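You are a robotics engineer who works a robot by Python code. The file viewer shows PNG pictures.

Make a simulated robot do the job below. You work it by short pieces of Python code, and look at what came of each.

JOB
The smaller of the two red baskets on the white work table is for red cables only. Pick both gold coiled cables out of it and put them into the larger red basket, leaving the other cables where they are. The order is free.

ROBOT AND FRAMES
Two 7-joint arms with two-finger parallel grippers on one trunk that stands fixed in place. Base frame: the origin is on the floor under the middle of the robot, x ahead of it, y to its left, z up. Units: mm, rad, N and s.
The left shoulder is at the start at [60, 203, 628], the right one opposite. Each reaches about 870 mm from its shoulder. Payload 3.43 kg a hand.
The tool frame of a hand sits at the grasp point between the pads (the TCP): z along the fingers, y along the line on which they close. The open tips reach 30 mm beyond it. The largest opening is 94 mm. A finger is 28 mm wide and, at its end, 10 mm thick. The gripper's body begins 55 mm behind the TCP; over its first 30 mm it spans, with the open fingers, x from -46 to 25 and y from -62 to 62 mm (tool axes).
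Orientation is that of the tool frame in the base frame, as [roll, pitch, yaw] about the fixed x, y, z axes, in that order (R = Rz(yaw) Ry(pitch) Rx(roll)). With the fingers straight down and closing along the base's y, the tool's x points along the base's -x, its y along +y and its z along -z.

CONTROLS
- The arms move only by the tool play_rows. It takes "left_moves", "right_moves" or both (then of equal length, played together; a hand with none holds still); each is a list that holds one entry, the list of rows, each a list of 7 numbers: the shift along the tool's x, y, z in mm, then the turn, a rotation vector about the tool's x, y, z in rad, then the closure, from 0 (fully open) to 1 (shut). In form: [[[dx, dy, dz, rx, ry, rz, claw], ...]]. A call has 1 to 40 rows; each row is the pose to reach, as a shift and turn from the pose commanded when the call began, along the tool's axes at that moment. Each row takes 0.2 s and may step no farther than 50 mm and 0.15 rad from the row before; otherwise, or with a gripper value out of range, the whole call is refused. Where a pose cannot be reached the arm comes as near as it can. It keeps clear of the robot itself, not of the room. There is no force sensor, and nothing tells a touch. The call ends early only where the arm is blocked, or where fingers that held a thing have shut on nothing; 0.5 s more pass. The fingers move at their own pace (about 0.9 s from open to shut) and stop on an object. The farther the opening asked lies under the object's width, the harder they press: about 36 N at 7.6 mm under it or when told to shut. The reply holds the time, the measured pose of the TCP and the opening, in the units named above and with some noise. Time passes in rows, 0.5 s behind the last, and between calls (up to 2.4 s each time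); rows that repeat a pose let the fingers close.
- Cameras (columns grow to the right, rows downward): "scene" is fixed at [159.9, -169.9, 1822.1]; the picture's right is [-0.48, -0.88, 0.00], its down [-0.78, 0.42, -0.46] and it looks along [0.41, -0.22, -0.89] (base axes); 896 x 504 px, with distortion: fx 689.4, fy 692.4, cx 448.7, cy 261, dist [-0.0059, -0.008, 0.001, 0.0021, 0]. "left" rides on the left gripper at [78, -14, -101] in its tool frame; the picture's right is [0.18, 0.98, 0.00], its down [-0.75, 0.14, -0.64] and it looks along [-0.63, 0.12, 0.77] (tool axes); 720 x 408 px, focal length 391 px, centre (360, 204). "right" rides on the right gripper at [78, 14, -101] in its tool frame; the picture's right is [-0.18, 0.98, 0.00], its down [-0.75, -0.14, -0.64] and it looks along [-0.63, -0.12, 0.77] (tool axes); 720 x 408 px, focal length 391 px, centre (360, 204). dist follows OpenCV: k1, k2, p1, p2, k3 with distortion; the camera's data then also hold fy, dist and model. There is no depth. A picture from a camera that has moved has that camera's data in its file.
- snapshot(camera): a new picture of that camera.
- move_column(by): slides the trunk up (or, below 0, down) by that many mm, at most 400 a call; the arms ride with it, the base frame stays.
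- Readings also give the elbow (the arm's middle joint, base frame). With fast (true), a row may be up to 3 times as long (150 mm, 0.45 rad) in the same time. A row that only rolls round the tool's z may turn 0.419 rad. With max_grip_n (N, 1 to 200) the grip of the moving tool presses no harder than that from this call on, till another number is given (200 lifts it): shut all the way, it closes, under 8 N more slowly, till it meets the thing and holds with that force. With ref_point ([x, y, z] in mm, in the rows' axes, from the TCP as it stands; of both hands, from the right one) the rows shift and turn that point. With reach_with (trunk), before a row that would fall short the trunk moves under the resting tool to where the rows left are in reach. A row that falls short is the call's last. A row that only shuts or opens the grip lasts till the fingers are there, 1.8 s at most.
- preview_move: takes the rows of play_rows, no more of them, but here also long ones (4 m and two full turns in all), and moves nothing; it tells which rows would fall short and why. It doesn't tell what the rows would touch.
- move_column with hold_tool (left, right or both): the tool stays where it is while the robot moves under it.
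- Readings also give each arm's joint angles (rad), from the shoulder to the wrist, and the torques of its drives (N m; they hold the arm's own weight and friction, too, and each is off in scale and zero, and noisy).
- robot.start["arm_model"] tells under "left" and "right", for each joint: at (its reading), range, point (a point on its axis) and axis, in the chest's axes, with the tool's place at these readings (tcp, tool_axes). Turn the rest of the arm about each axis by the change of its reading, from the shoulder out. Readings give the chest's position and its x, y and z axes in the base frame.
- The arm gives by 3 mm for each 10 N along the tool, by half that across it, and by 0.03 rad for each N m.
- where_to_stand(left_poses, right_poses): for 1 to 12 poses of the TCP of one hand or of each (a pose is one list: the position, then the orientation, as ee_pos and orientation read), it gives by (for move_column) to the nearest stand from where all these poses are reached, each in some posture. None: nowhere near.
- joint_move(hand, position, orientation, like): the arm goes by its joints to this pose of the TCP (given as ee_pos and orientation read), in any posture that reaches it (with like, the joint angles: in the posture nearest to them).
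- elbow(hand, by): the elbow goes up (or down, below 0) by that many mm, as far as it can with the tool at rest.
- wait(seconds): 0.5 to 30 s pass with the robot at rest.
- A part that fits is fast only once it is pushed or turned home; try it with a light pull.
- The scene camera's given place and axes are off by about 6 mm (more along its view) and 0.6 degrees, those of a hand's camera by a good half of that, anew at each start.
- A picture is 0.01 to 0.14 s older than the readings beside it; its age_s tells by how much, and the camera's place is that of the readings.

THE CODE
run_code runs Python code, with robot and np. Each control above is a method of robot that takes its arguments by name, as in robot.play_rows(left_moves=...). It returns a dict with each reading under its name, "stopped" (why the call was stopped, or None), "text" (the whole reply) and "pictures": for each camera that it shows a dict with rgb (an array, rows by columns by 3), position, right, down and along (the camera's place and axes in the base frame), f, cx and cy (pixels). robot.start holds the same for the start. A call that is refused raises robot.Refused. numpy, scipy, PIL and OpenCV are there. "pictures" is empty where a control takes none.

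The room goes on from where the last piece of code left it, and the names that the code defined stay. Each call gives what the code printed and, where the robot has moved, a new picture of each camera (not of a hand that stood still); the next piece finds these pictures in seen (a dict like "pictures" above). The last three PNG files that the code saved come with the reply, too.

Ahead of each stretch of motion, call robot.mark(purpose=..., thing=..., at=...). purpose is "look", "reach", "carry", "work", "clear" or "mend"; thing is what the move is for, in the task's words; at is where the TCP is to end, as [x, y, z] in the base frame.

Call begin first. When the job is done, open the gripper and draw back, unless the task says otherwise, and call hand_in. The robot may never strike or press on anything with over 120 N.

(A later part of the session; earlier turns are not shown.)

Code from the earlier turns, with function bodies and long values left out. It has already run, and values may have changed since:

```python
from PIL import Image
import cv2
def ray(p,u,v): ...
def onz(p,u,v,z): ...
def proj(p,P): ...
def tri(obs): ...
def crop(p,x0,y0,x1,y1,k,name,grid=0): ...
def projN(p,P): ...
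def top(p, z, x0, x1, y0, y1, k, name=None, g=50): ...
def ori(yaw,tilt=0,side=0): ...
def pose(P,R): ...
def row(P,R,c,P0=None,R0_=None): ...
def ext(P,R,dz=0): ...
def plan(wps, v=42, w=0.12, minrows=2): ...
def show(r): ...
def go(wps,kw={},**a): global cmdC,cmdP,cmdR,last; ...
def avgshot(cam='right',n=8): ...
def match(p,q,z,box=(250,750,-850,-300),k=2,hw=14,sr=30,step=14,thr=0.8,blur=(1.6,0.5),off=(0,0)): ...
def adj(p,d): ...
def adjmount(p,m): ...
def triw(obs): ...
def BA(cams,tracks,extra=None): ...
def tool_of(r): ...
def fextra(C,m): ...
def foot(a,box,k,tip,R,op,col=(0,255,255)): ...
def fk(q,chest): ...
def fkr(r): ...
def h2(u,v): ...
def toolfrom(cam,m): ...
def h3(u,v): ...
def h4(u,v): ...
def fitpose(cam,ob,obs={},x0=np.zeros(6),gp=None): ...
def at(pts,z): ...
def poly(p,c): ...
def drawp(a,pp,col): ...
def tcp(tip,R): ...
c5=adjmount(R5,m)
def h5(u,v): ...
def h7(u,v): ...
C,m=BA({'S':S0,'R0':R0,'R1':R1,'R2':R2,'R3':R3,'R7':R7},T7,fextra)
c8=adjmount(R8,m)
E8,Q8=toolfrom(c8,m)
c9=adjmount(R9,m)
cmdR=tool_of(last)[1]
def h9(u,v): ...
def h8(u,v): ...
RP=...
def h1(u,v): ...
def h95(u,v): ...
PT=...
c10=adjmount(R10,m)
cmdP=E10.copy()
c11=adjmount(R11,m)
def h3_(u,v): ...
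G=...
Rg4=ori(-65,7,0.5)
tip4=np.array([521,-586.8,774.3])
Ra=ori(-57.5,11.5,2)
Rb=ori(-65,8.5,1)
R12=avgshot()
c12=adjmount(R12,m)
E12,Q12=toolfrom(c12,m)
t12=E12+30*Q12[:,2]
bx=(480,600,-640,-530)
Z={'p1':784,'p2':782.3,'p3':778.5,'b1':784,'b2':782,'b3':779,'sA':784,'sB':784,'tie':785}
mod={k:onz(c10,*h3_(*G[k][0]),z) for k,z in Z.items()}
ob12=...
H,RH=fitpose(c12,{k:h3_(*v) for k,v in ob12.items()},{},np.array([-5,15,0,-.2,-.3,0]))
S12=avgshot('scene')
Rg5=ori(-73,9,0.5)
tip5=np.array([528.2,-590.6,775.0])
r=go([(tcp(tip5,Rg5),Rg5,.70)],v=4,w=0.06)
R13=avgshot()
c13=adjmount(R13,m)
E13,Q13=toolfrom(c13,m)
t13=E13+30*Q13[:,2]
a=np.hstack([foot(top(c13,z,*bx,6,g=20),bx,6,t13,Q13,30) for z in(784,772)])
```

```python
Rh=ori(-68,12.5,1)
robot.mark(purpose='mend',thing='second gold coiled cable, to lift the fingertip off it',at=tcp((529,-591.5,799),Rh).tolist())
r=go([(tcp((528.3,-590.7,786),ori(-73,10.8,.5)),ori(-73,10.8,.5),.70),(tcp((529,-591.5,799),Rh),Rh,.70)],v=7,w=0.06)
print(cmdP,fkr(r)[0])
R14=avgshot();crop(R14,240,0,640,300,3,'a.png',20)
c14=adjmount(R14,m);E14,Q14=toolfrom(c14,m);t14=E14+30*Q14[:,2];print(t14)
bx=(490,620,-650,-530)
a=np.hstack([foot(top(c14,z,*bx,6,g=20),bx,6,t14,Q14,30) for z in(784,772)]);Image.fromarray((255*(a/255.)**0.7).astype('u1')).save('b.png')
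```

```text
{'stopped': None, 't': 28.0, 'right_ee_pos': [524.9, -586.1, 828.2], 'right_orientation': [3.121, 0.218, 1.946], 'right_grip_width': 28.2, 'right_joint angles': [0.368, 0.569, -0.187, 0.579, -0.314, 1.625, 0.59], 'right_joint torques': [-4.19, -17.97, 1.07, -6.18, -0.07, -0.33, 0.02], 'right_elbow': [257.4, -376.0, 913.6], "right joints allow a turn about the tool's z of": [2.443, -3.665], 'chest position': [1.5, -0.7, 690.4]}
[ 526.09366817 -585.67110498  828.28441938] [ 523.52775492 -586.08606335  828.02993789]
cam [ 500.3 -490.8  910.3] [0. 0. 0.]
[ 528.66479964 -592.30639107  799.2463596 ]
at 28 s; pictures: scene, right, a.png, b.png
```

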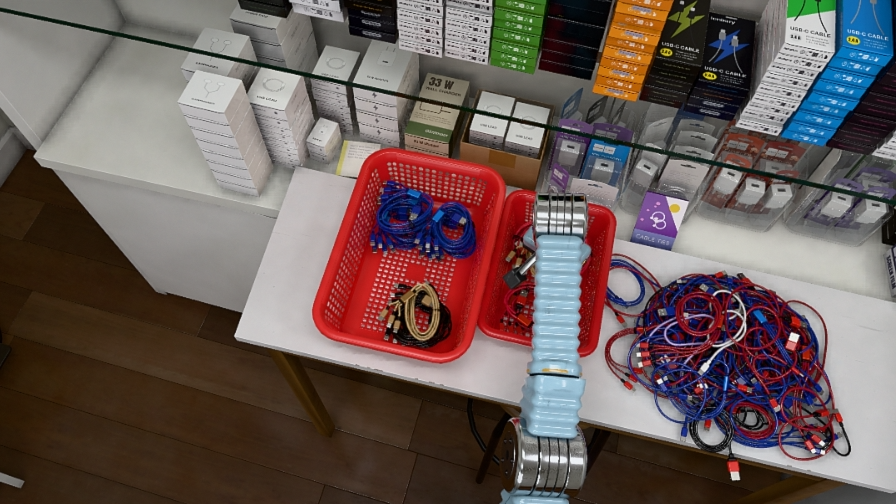

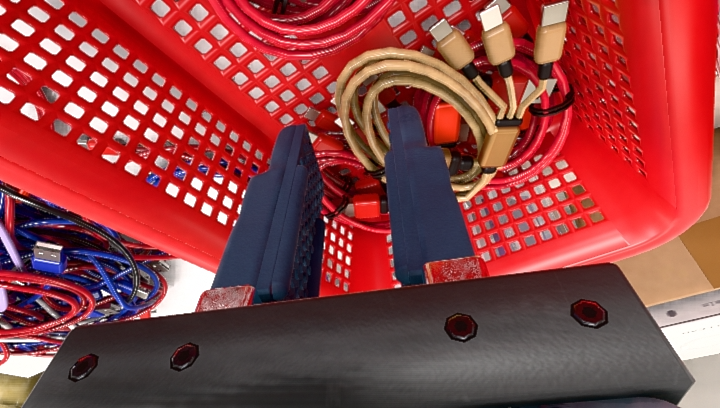

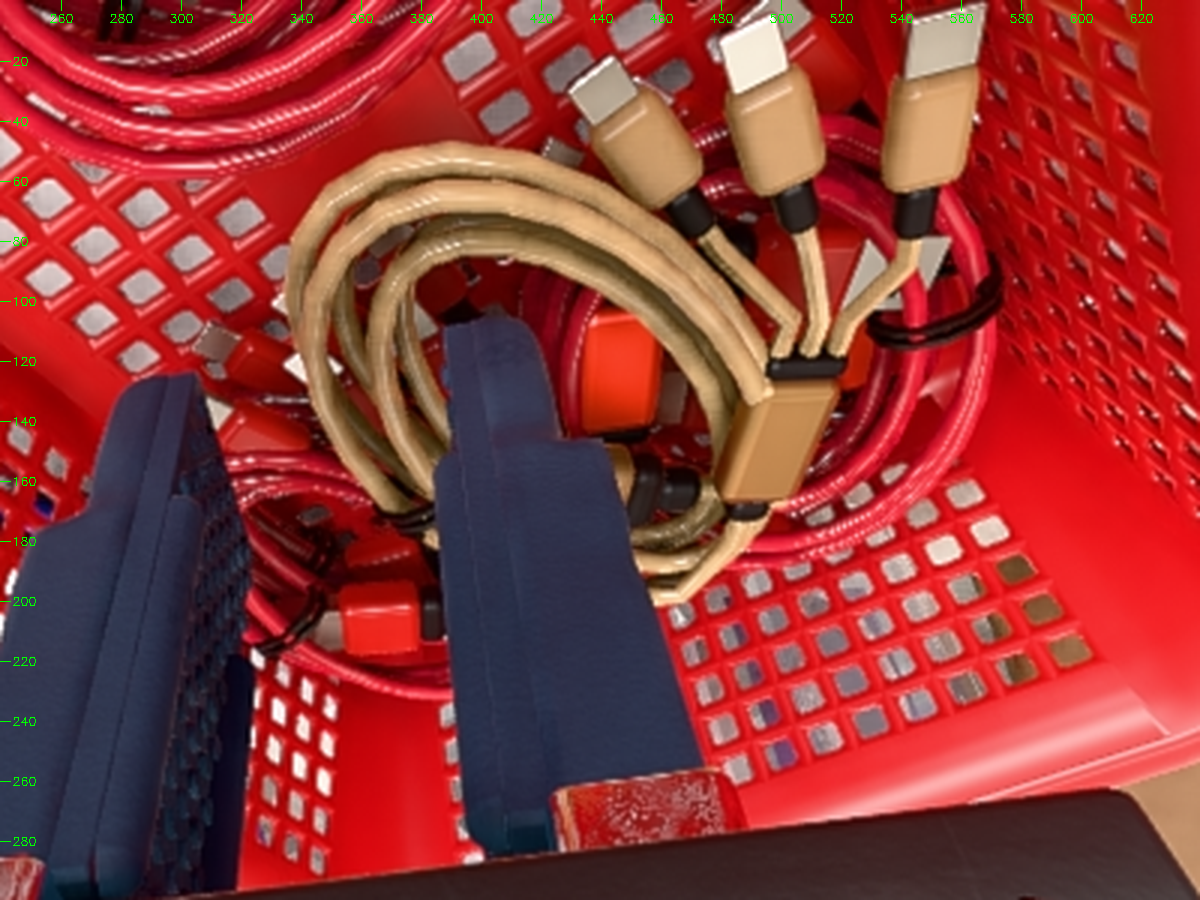

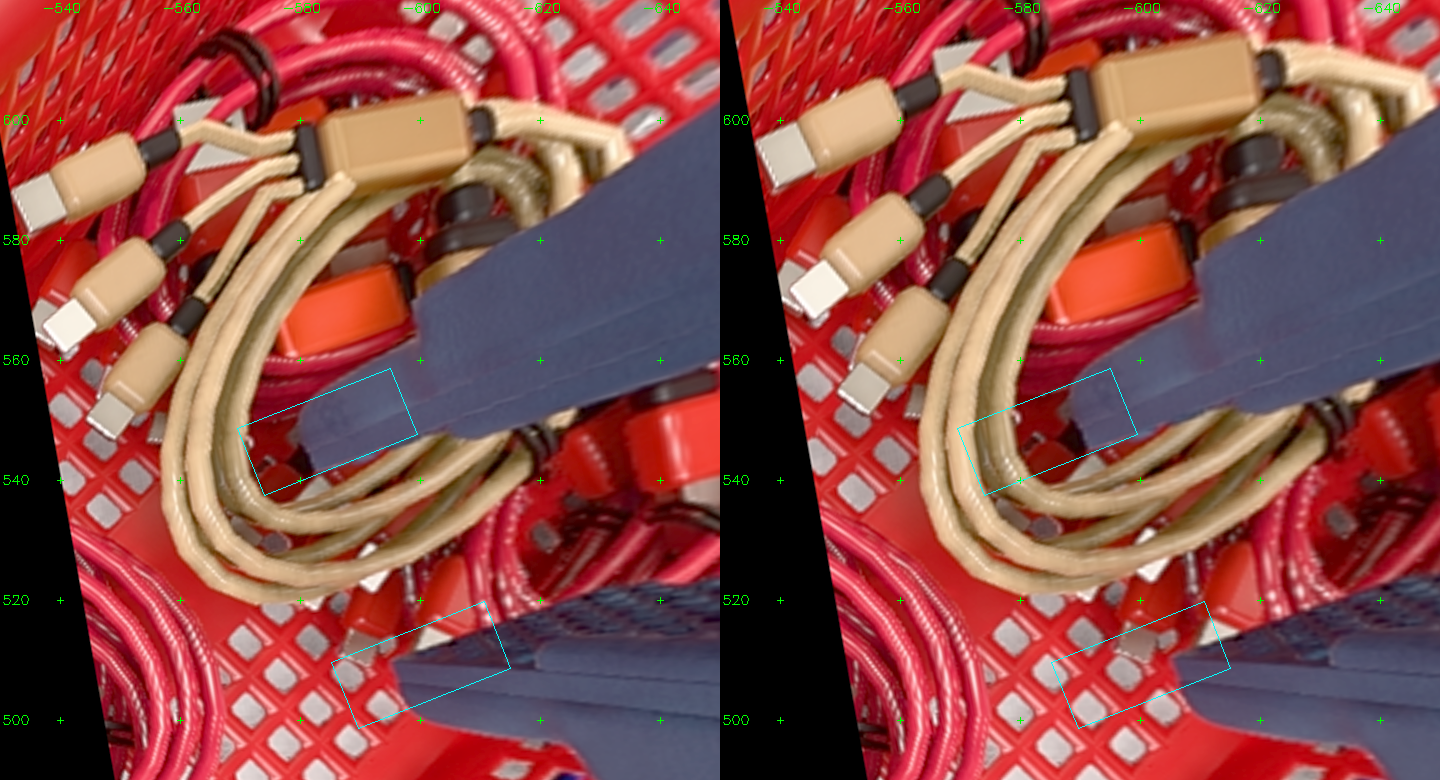

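```python
KS=['p1','p2','p3','b1','b2','b3','sA','sB','tie']
OB={'R8':(c8,[(1073,195),(875,164),(702,165),(975,368),(854,338),(743,318),(815,498),(703,629),(323,572)],28),
'R11':(c11,[G[k][1] for k in KS],28),
'R12':(c12,[ob12[k] for k in KS],28),
'R13':(c13,[(1039,126),(820,124),(668,150),(1014,368),(868,335),(750,323),(862,567),(781,790),(388,625)],28),
'R14':(c14,[(945,41),(754,54),(603,90),(916,213),(796,209),(690,214),(806,367),(747,511),(386,518)],28)}
from scipy.spatial.transform import Rotation
PO={}
for n,(c,pts,op) in OB.items():
    Hn,Rn=fitpose(c,{k:h3_(*v) for k,v in zip(KS,pts)},{},np.array([0,5,0,-.1,-.2,0]));PO[n]=(Hn,Rn);print(n,Rn[:,2].round(2),Hn['grip'].round(1))
H14,RH14=PO['R14']
bx=(490,620,-650,-530);k_=8
a=top(c14,783,*bx,k_,g=20)
# whole coil as seen in R9, moved into its present pose
H9,RH9=fitpose(c9,{k:h95(*v[3]) for k,v in PT.items()},{},np.zeros(6))
Q=RH14@RH9.T;cv=dict(c9);cv['position']=Q@(c9['position']-H9['grip'])+H14['grip']
for k in('right','down','along'):cv[k]=Q@c9[k]
b=top(cv,783,*bx,k_,g=20)
for n,col in(('R8',(0,255,0)),('R11',(0,255,255)),('R12',(255,255,0)),('R13',(255,255,255))):
    E,Qt=toolfrom(OB[n][0],m);Hn,Rn=PO[n]
    P=np.array([RH14@Rn.T@(E+Qt@np.array([x,y,30.])-Hn['grip'])+H14['grip'] for x,y in[(14,14),(-14,14),(-14,24),(14,24)]])
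    print(n,P.round(1).tolist())
    cv2.polylines(b,[np.array([[(bx[3]-p[1])*k_,(bx[1]-p[0])*k_] for p in P]).round().astype('i4')],True,col,1)
Image.fromarray((255*(a/255.)**0.7).astype('u1')).save('a.png');Image.fromarray((255*(b/255.)**0.7).astype('u1')).save('b.png')
```

```text
[ 5.23 -6.25 -1.86  0.01 -0.03 -0.14] [0.3 0.9 0.5 0.2 1.2 1.  0.2 0.9 1.3 0.3 1.  0.8 1.5 0.3 0.7 0.7 3.3 1.8]
R8 [-0.03 -0.01  1.  ] [ 534.2 -608.3  780.1]
[ 0.34  1.42 -4.06 -0.03 -0.04  0.  ] [0.9 0.1 0.4 0.7 0.1 0.  0.2 1.1 0.1 0.2 0.  0.9 0.7 0.2 0.2 0.3 1.9 0.5]
R11 [-0.04  0.03  1.  ] [ 529.3 -600.6  777.9]
[ -2.06  13.39 -12.23  -0.24  -0.58  -0.11] [0.2 0.2 1.5 3.1 1.6 0.5 0.7 0.5 0.5 0.2 1.7 0.8 0.8 0.5 0.2 1.1 0.5 0.3]
R12 [-0.53  0.26  0.81] [ 526.9 -588.6  769.8]
[  6.53   9.65 -12.85  -0.31  -0.68  -0.16] [0.2 0.3 1.4 2.9 1.9 0.8 1.3 0.6 0.9 0.3 1.6 0.9 1.1 0.6 0.4 0.8 1.4 0.2]
R13 [-0.59  0.34  0.74] [ 535.5 -592.4  769.2]
[ 2.9   8.17  0.39  0.02 -0.01 -0.05] [0.6 0.2 0.9 0.1 0.2 0.3 0.1 1.1 0.2 0.1 0.5 0.5 0.5 0.2 0.8 0.4 2.4 0.5]
R14 [-0.01 -0.02  1.  ] [ 531.9 -593.8  782.4]
[-3.03  3.01  1.76  0.06 -0.03  0.01] [1.2 1.8 0.  0.2 1.6 0.9 0.4 0.4 0.8 0.3 1.9 0.4]
R8 [[540.6, -583.6, 774.3], [556.2, -605.8, 781.1], [564.4, -600.0, 781.0], [548.7, -577.8, 774.2]]
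R11 [[538.4, -578.0, 784.0], [552.1, -602.2, 787.5], [560.7, -597.2, 788.0], [547.0, -573.0, 784.5]]
R12 [[535.0, -575.4, 789.4], [546.3, -598.9, 779.1], [554.1, -593.6, 775.7], [542.8, -570.2, 786.0]]
R13 [[537.1, -577.4, 791.0], [546.2, -601.6, 780.3], [553.8, -596.8, 775.9], [544.7, -572.6, 786.7]]
at 28 s; pictures: a.png, b.png
```

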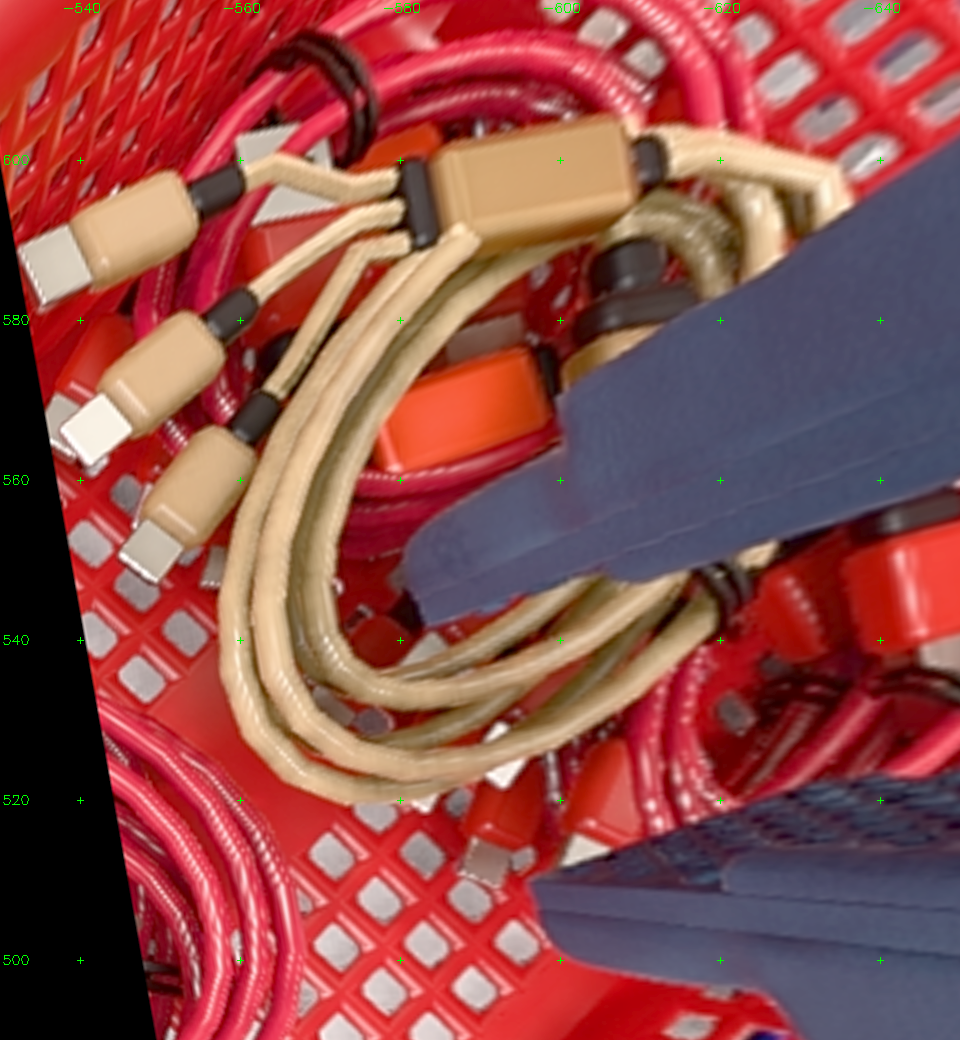

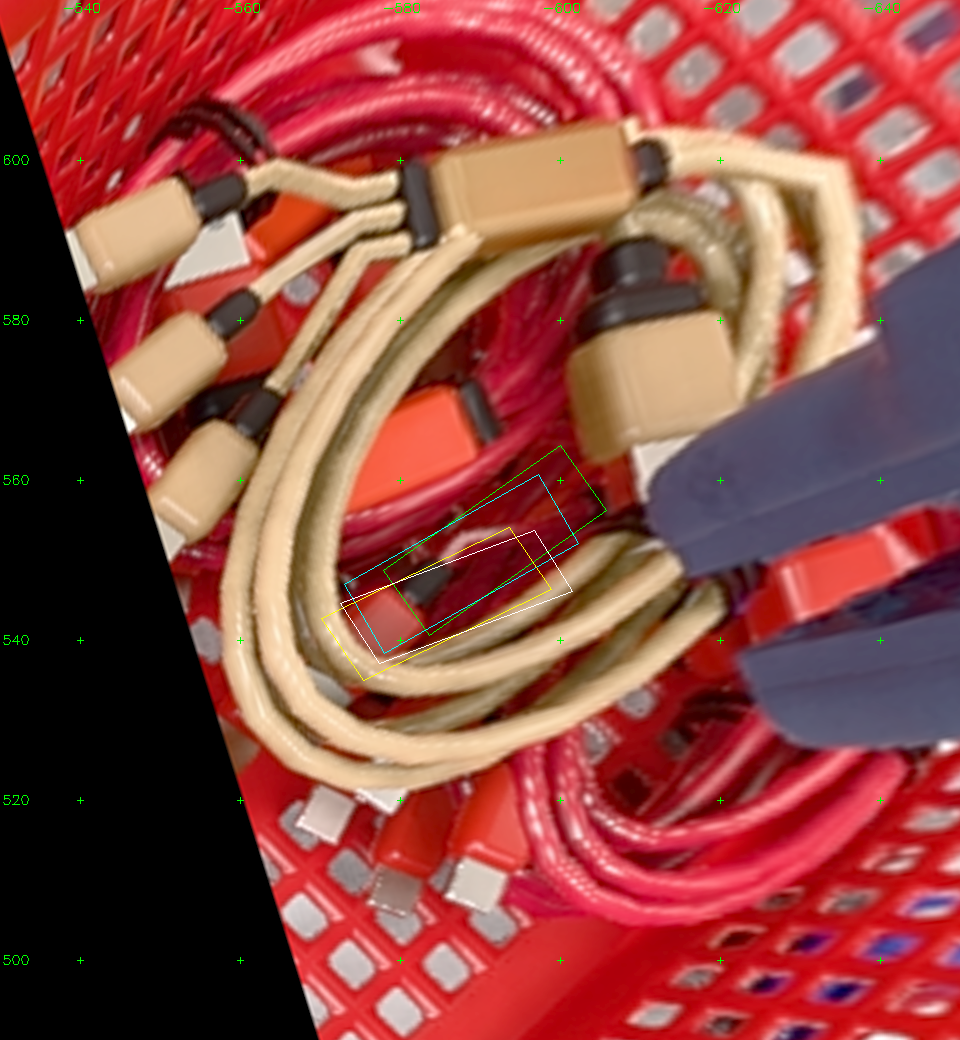

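```python
cmdP=E14.copy()
Rg6=ori(-60,10.8,0.5);tip6=np.array([535.0,-601.4,773.8]);print(ext(tcp(tip6,Rg6),Rg6,63))
Ra=ori(-60,14,0.5);Rb=ori(-60,12.3,0.5)
robot.mark(purpose='mend',thing='second gold coiled cable, to be gripped anew',at=tcp(tip6,Rg6).tolist())
r=go([(tcp((534.8,-601.0,795),Ra),Ra,.70),(tcp((534.9,-601.2,784),Rb),Rb,.70),(tcp(tip6,Rg6),Rg6,.70)],v=7,w=0.07)
print(cmdP,fkr(r)[0])
R15=avgshot();crop(R15,240,0,640,300,3,'a.png',20)
c15=adjmount(R15,m);E15,Q15=toolfrom(c15,m);t15=E15+30*Q15[:,2];print(t15)
a=np.array(Image.open('a.png'))
for k in KS:
    q=(proj(c15,H14[k])-[239.5,-.5])*3;cv2.circle(a,tuple(q.astype(int)),3,(0,255,0),-1)
Image.fromarray(a).save('a.png')
```

```text
657.6445792920364
{'stopped': None, 't': 29.8, 'right_ee_pos': [531.6, -595.3, 802.8], 'right_orientation': [3.129, 0.192, 2.09], 'right_grip_width': 28.1, 'right_joint angles': [0.419, 0.607, -0.155, 0.569, -0.286, 1.602, 0.438], 'right_joint torques': [-5.6, -18.12, 1.09, -6.18, 0.08, -0.27, 0.06], 'right_elbow': [262.9, -383.8, 907.0], "right joints allow a turn about the tool's z of": [2.618, -3.491], 'chest position': [1.5, -0.8, 690.4]}
[ 531.96657411 -596.66027011  803.26749545] [ 530.25391457 -595.18248257  803.41914734]
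cam [ 496.7 -505.8  887.7] [0. 0. 0.]
[ 536.6872223  -600.16783714  773.96028819]
at 30 s; pictures: scene, right, a.png
```

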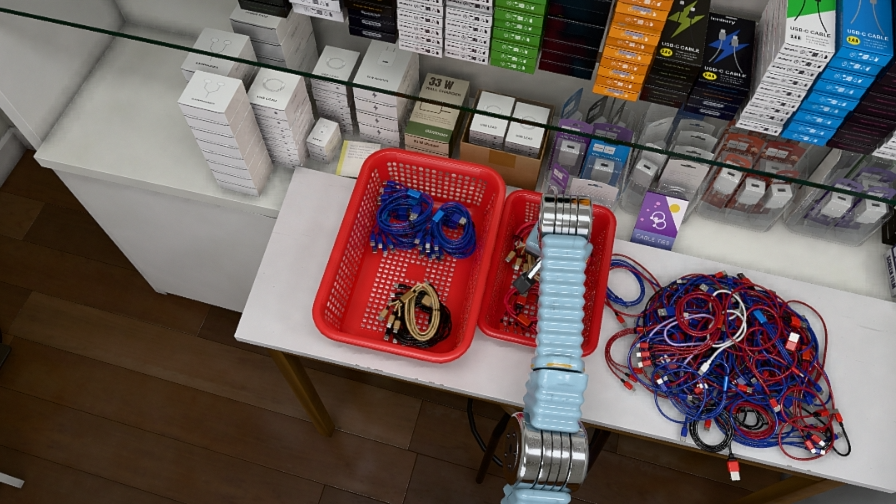

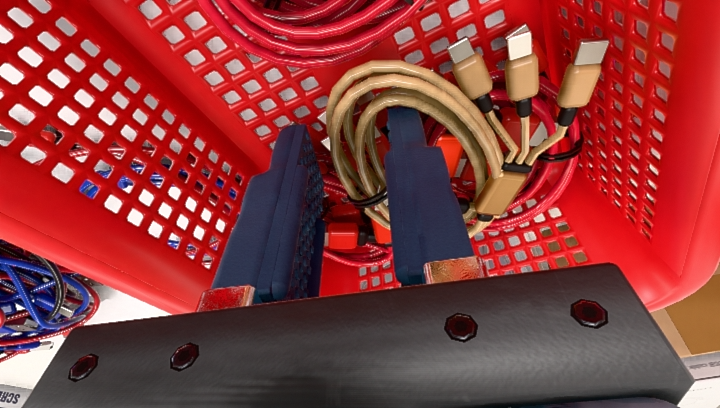

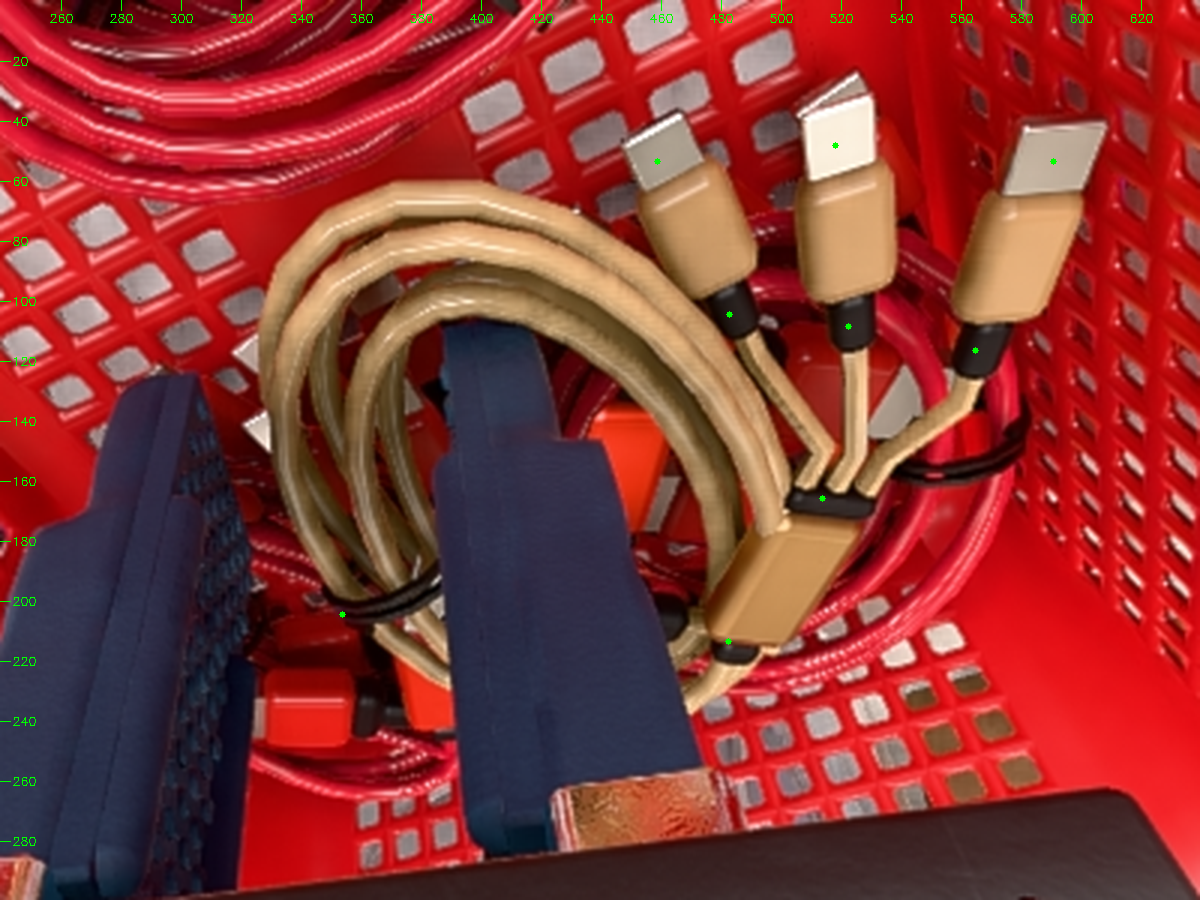

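```python
p15=[(1054,157),(839,137),(663,151),(980,350),(852,323),(733,309),(830,502),(735,655),(330,600)]
H15,RH15=fitpose(c15,{k:h3_(*v) for k,v in zip(KS,p15)},{},np.array([0,5,0,0,0,0.]))
print(np.array([RH14@RH15.T@(E15+Q15@np.array([x,y,30.])-H15['grip'])+H14['grip'] for x,y in[(14,14),(-14,14),(-14,24),(14,24)]]).round(1))
for k in H15:
    if 'Bot' in k or 'Top' in k: print(k,(Q15.T@(H15[k]-E15)).round(1),(Q8.T@(PO['R8'][0][k]-E8)).round(1))
```

```text
[ 3.75  8.41 -3.04 -0.01 -0.08 -0.06] [0.2 0.1 0.5 0.8 0.2 0.7 0.2 1.  0.  0.2 0.5 0.1 0.7 0.5 0.7 1.1 5.  0.9]
[[ 540.5 -581.2  774.6]
 [ 554.7 -605.1  778.3]
 [ 563.3 -600.   778. ]
 [ 549.1 -576.2  774.3]]
outTop0 [31.9 17.5 15. ] [31.5 20.8 12.4]
outTop1 [29.5  5.2 16. ] [30.2  8.3 13.1]
outTop2 [18.  -2.8 18.1] [19.6 -0.6 16.1]
outTop3 [ 3.1 -5.9 20.4] [ 5.4 -5.  19.9]
outTop4 [-12.8  -3.5  22.6] [-10.3  -4.   24. ]
inTop0 [24.6 18.9 15.9] [24.4 21.6 14.3]
inTop1 [22.6  9.4 16.7] [23.2 11.9 14.8]
inTop2 [12.9  4.  18.4] [14.2  5.7 17.3]
inTop3 [-2.9  2.1 20.8] [-1.1  2.5 21.4]
inTop4 [-13.8   3.8  22.3] [-11.8   3.3  24.2]
inBot0 [10.9  8.1 25.1] [12.6  9.4 24.4]
inBot1 [ 0.4  6.7 26.7] [ 2.5  7.1 27. ]
inBot2 [-13.    7.8  28.6] [-10.7   7.1  30.5]
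outBot0 [34.  17.5 21.2] [34.3 20.8 18.4]
outBot1 [33.1  4.7 22. ] [34.5  7.8 18.7]
outBot2 [23.5 -3.3 23.9] [25.8 -0.9 21.2]
at 30 s; pictures: none, as the robot has not moved
```

```python
P=cmdP+[0,0,-1.7]
r=robot.play_rows(right_moves=[[row(P,cmdR,.70),row(P,cmdR,1.0)]],max_grip_n=25);cmdP=P;cmdC=1.0;last=r;show(r)
G3=avgshot(n=4);crop(G3,240,0,640,300,3,'a.png',20)
```

```text
{'stopped': None, 't': 31.0, 'right_ee_pos': [532.5, -595.1, 800.6], 'right_orientation': [3.131, 0.188, 2.089], 'right_grip_width': 15.8, 'right_joint angles': [0.421, 0.611, -0.157, 0.567, -0.284, 1.604, 0.436], 'right_joint torques': [-4.55, -18.31, 1.37, -6.39, 0.04, -0.18, -0.02], 'right_elbow': [263.7, -383.2, 905.9], "right joints allow a turn about the tool's z of": [2.618, -3.491], 'chest position': [1.5, -0.7, 690.4]}
cam [ 497.1 -507.2  884.9] [0. 0. 0.]
at 31 s; pictures: scene, right, a.png
```

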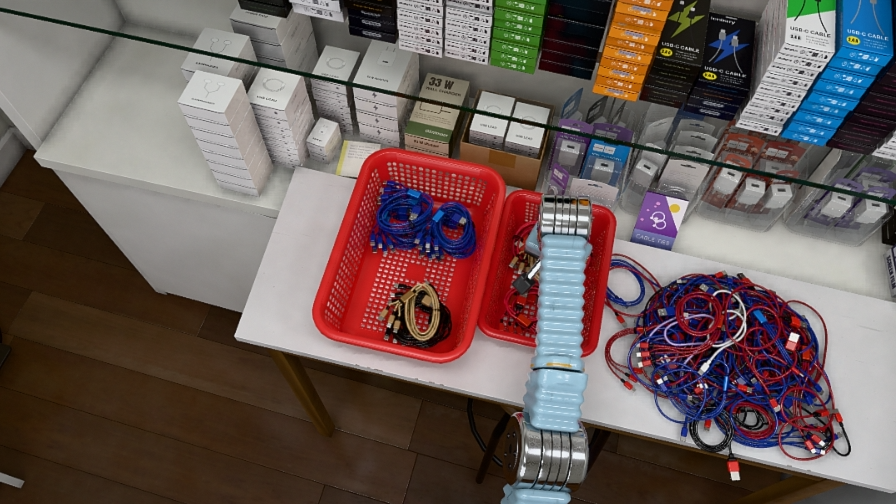

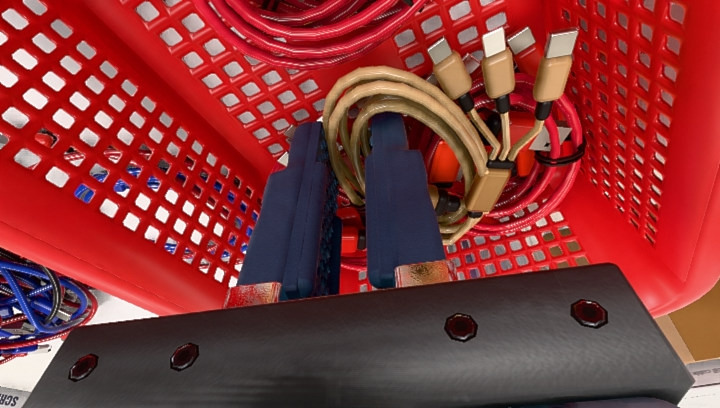

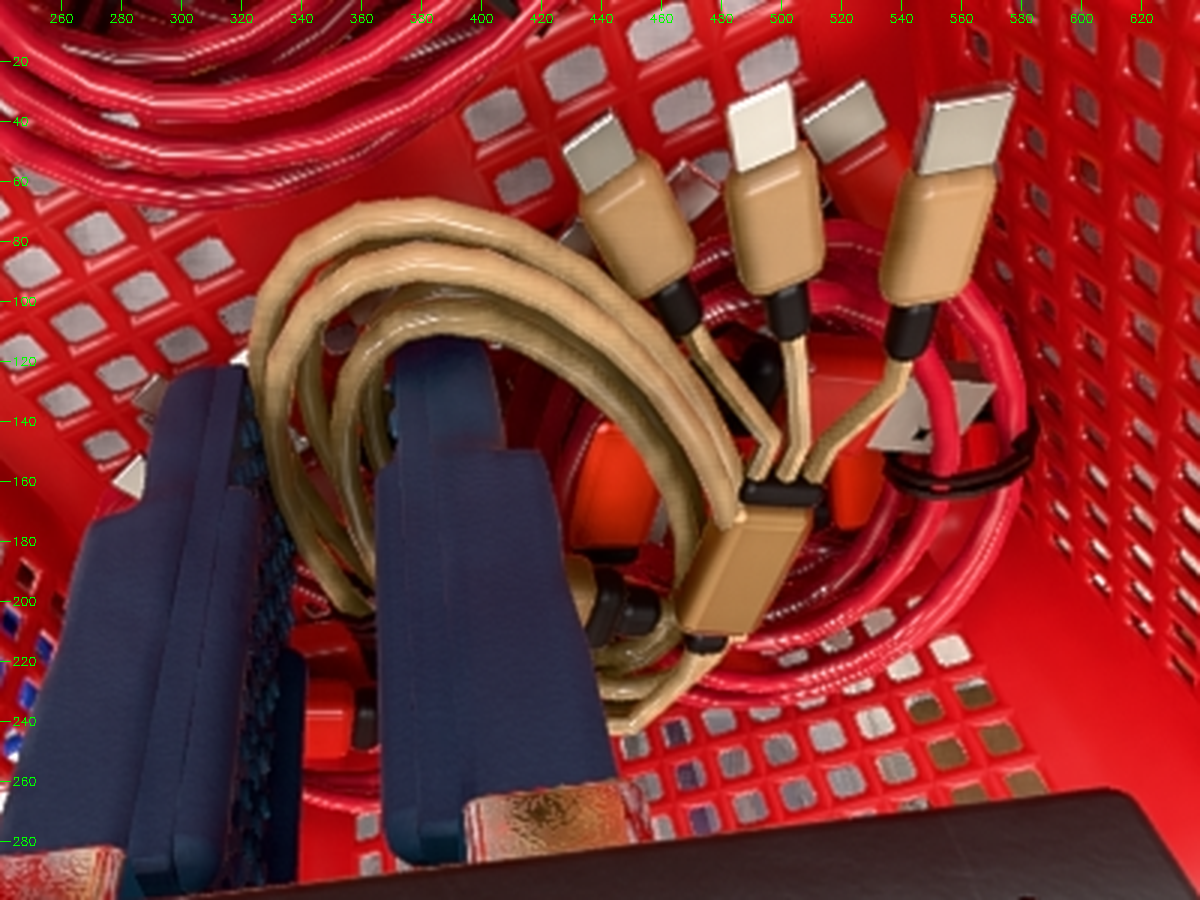

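```python
robot.mark(purpose='carry',thing='second gold coiled cable, to the larger red basket',at=[640,-470,828])
Ra=ori(-60,12,0.5);Rb=ori(-59,13.5,0.5)
r=go([(tcp((534,-599.5,787),Ra),Ra,1),(tcp((529,-590,808),Rb),Rb,1)],v=9)
R16=avgshot();crop(R16,240,0,640,300,3,'a.png',20)
```

```text
{'stopped': None, 't': 32.6, 'right_ee_pos': [525.5, -583.6, 835.6], 'right_orientation': [3.129, 0.236, 2.108], 'right_grip_width': 13.9, 'right_joint angles': [0.368, 0.541, -0.168, 0.604, -0.316, 1.602, 0.44], 'right_joint torques': [-4.88, -17.67, 0.97, -6.54, -0.14, -0.35, 0.05], 'right_elbow': [251.5, -376.2, 924.5], "right joints allow a turn about the tool's z of": [2.618, -3.491], 'chest position': [1.5, -0.7, 690.4]}
cam [ 486.5 -492.9  917.2] [0. 0. 0.]
at 33 s; pictures: scene, right, a.png
```

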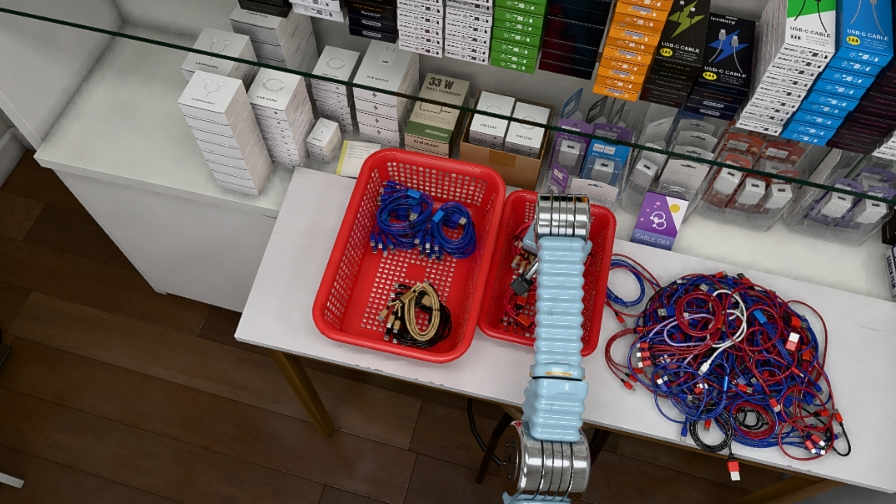

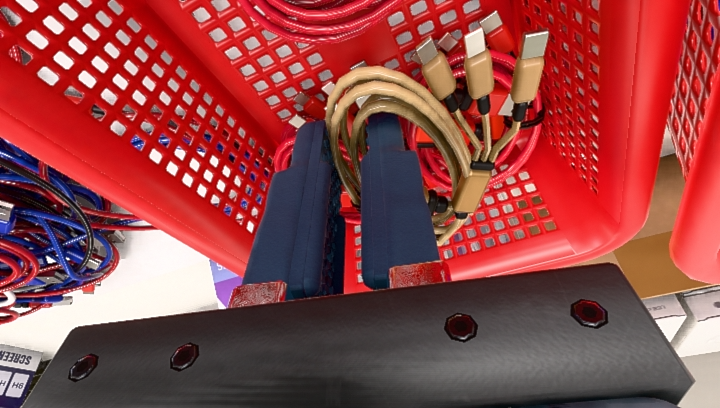

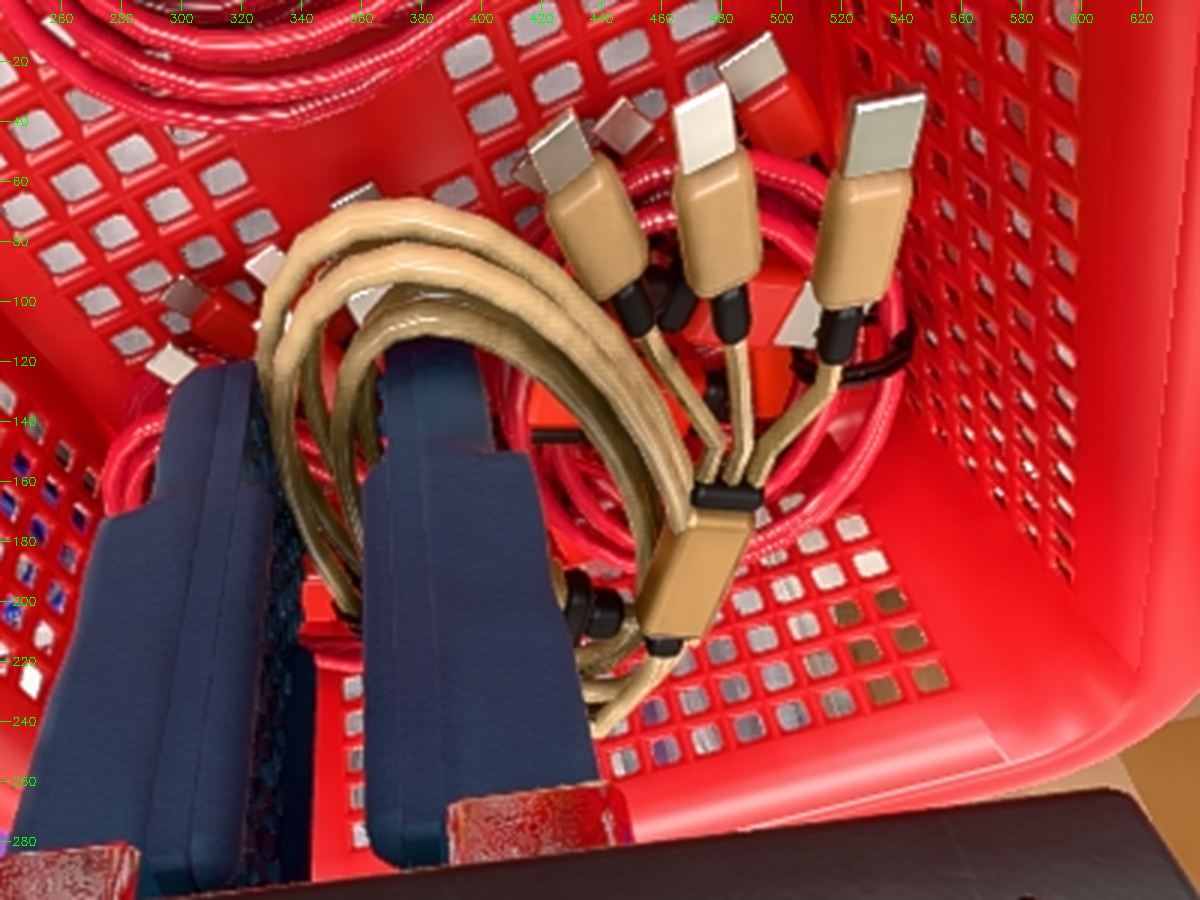

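```python
c16=adjmount(R16,m);E16,Q16=toolfrom(c16,m);print(E16,cmdP)
# outline of coil 2 in the tool frame
out2=np.array([(520,-578),(523,-567),(532,-559),(545,-557),(547,-547),(562,-538),(585,-532),(598,-550),(601,-565),(600,-580),(606,-606),(603,-622),(599,-635),(585,-638),(565,-633),(545,-620),(528,-602),(522,-590)],float)
o2=(np.c_[out2,np.full(len(out2),783)]-t15)[:,:2]
def rot2(a): a=np.radians(a);return np.array([[np.cos(a),-np.sin(a)],[np.sin(a),np.cos(a)]])
o2=o2@rot2(5).T+np.array([-1.3,-.7])
S16=avgshot('scene');cS=dict(C['S'],rgb=S16['rgb'])
box=(450,900,-620,-170);a=top(cS,798,*box,2.6,g=50)
yw,x,y=-58,652,-486
drawp(a,o2@rot2(yw+60).T+[x,y],(255,255,0));foot(a,box,2.6,(x,y,760),ori(yw),26)
Image.fromarray(a).save('a.png')
ims=[]
for z in (820,830,840):
    bx=(440,680,-570,-330)
    ims.append(np.vstack([top(c,z,*bx,1.9) for c in(C['S'],C['R1'],c5)]))
Image.fromarray(np.hstack(ims)).save('b.png')
for t in(18,20,22,24):
  for sd in(0,4,8):
    R=ori(yw,t,sd);print(t,sd,round(ext(tcp((x,y,806),R),R,63)),end=' | ')
```

```text
[ 526.93552936 -584.76795294  837.16071408] [ 525.17479972 -584.12805747  837.16998687]
cam [ 159.9 -169.9 1822.1] [0. 0. 0.]
18 0 686 | 18 4 677 | 18 8 669 | 20 0 679 | 20 4 671 | 20 8 662 | 22 0 672 | 22 4 664 | 22 8 656 | 24 0 665 | 24 4 657 | 24 8 649 |
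at 33 s; pictures: a.png, b.png
```

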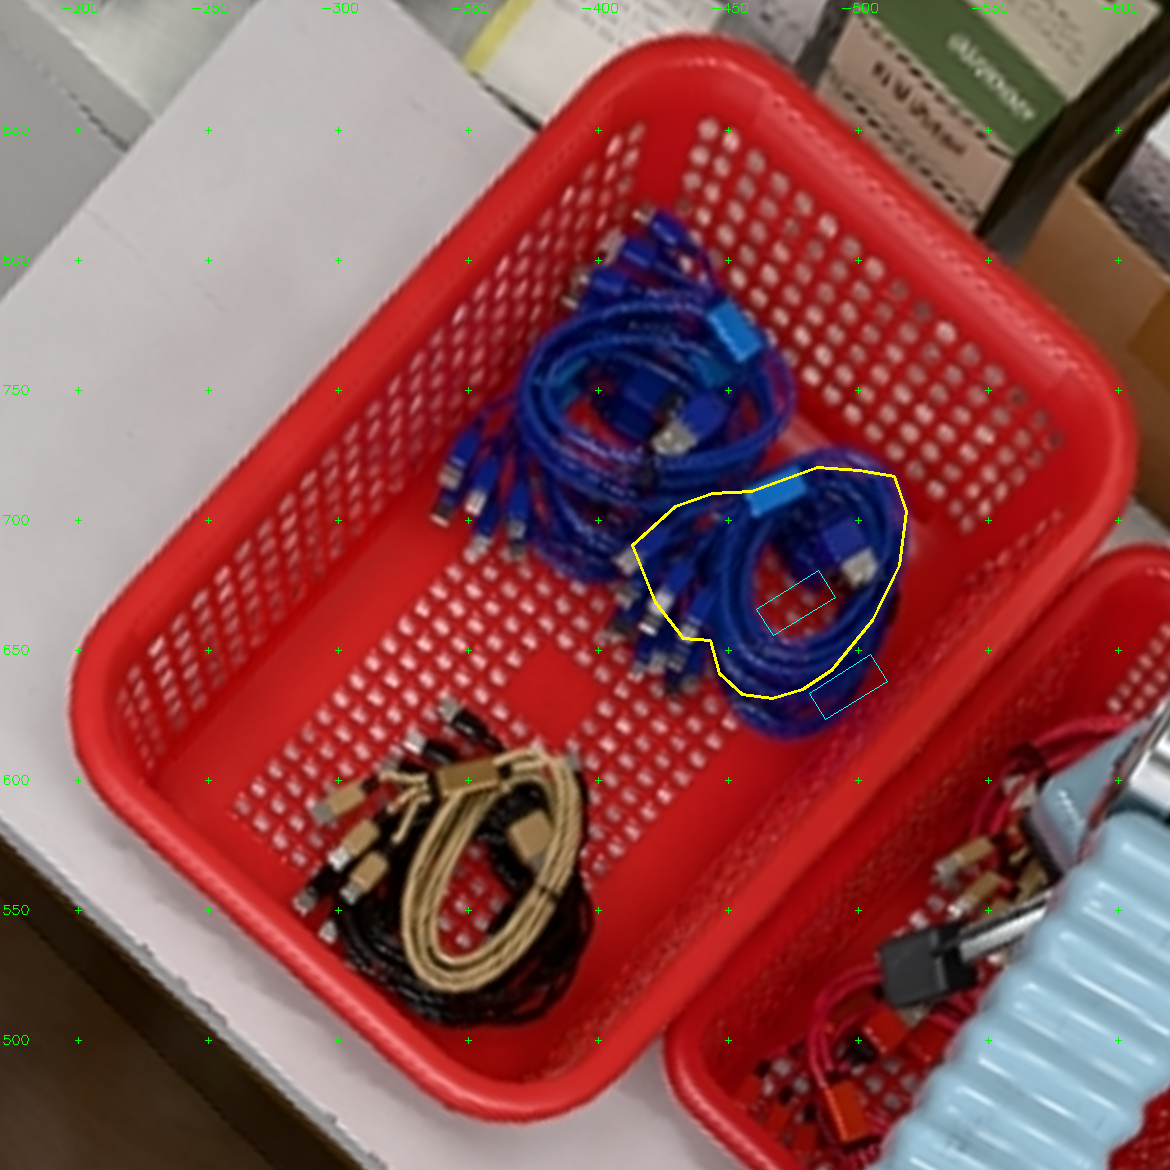

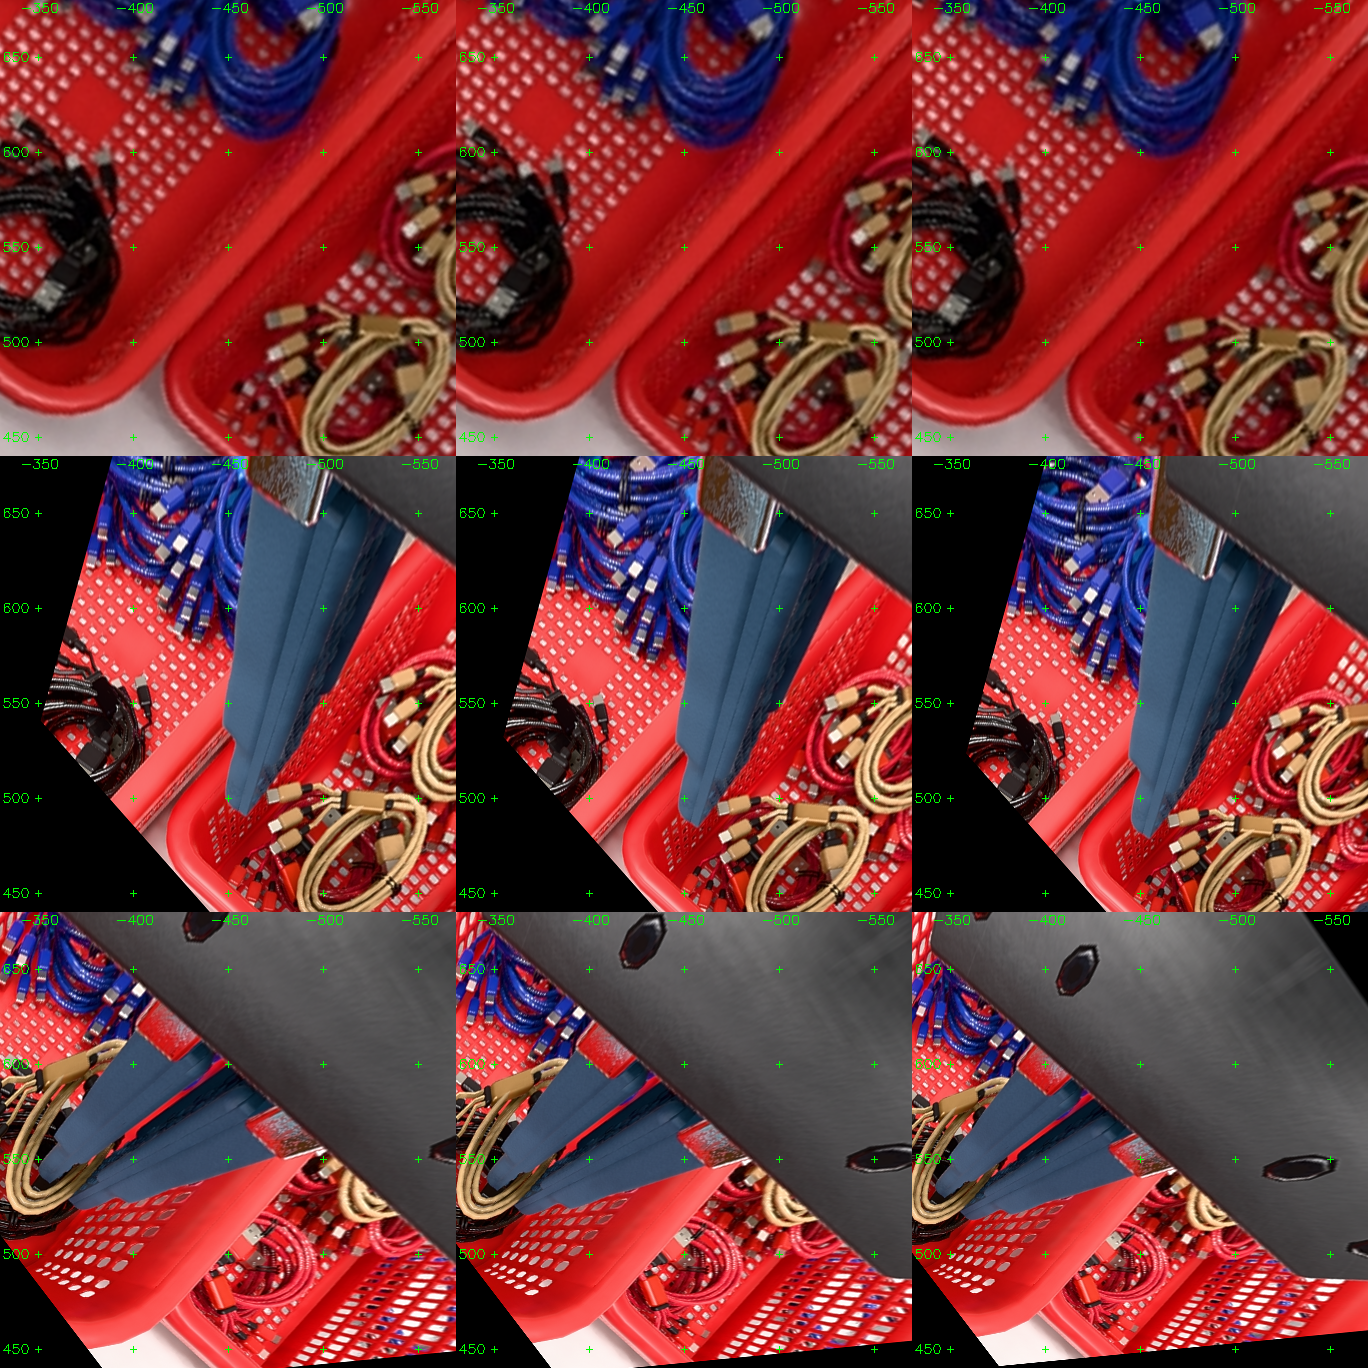

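```python
cmdP=(cmdP+E16)/2
Rc=ori(-39,10,0.5)
robot.mark(purpose='carry',thing='second gold coiled cable, into the larger red basket',at=tcp((547,-374,804.5),Rc).tolist())
W=[(tcp(p,ori(y,t,.5)),ori(y,t,.5),1) for p,y,t in[((511,-574,848),-58,15.5),((505,-530,872),-54,14),((525,-432,876),-45,12),((545,-378,858),-40,10.5),((547,-374,826),-39,10)]]
r=go(W,v=25);print(cmdP)
R17=avgshot();crop(R17,240,0,640,300,3,'a.png',20)
c17=adjmount(R17,m);E17,Q17=toolfrom(c17,m);t17=E17+30*Q17[:,2];print(t17)
box=(480,660,-440,-260);a=top(cS,797,*box,2.6,g=50)
drawp(a,o2@rot2(21).T+t17[:2],(255,255,0));foot(a,box,2.6,t17,Q17,26)
Image.fromarray(a).resize((936,936),Image.LANCZOS).save('b.png')
```

```text
{'stopped': None, 't': 35.8, 'right_ee_pos': [541.0, -370.8, 856.8], 'right_orientation': [3.133, 0.174, 2.456], 'right_grip_width': 13.8, 'right_joint angles': [-0.023, 0.316, -0.072, 1.114, -0.421, 1.538, 0.59], 'right_joint torques': [-4.54, -13.03, 2.5, -6.18, -0.08, -0.21, 0.06], 'right_elbow': [201.9, -311.1, 987.8], "right joints allow a turn about the tool's z of": [2.443, -3.665], 'chest position': [1.4, -0.3, 690.4]}
[ 542.78924998 -370.92195266  855.54310764]
cam [ 477.1 -300.9  941.8] [0. 0. 0.]
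[ 546.72967803 -373.60115966  826.44288721]
at 36 s; pictures: scene, right, a.png, b.png
```

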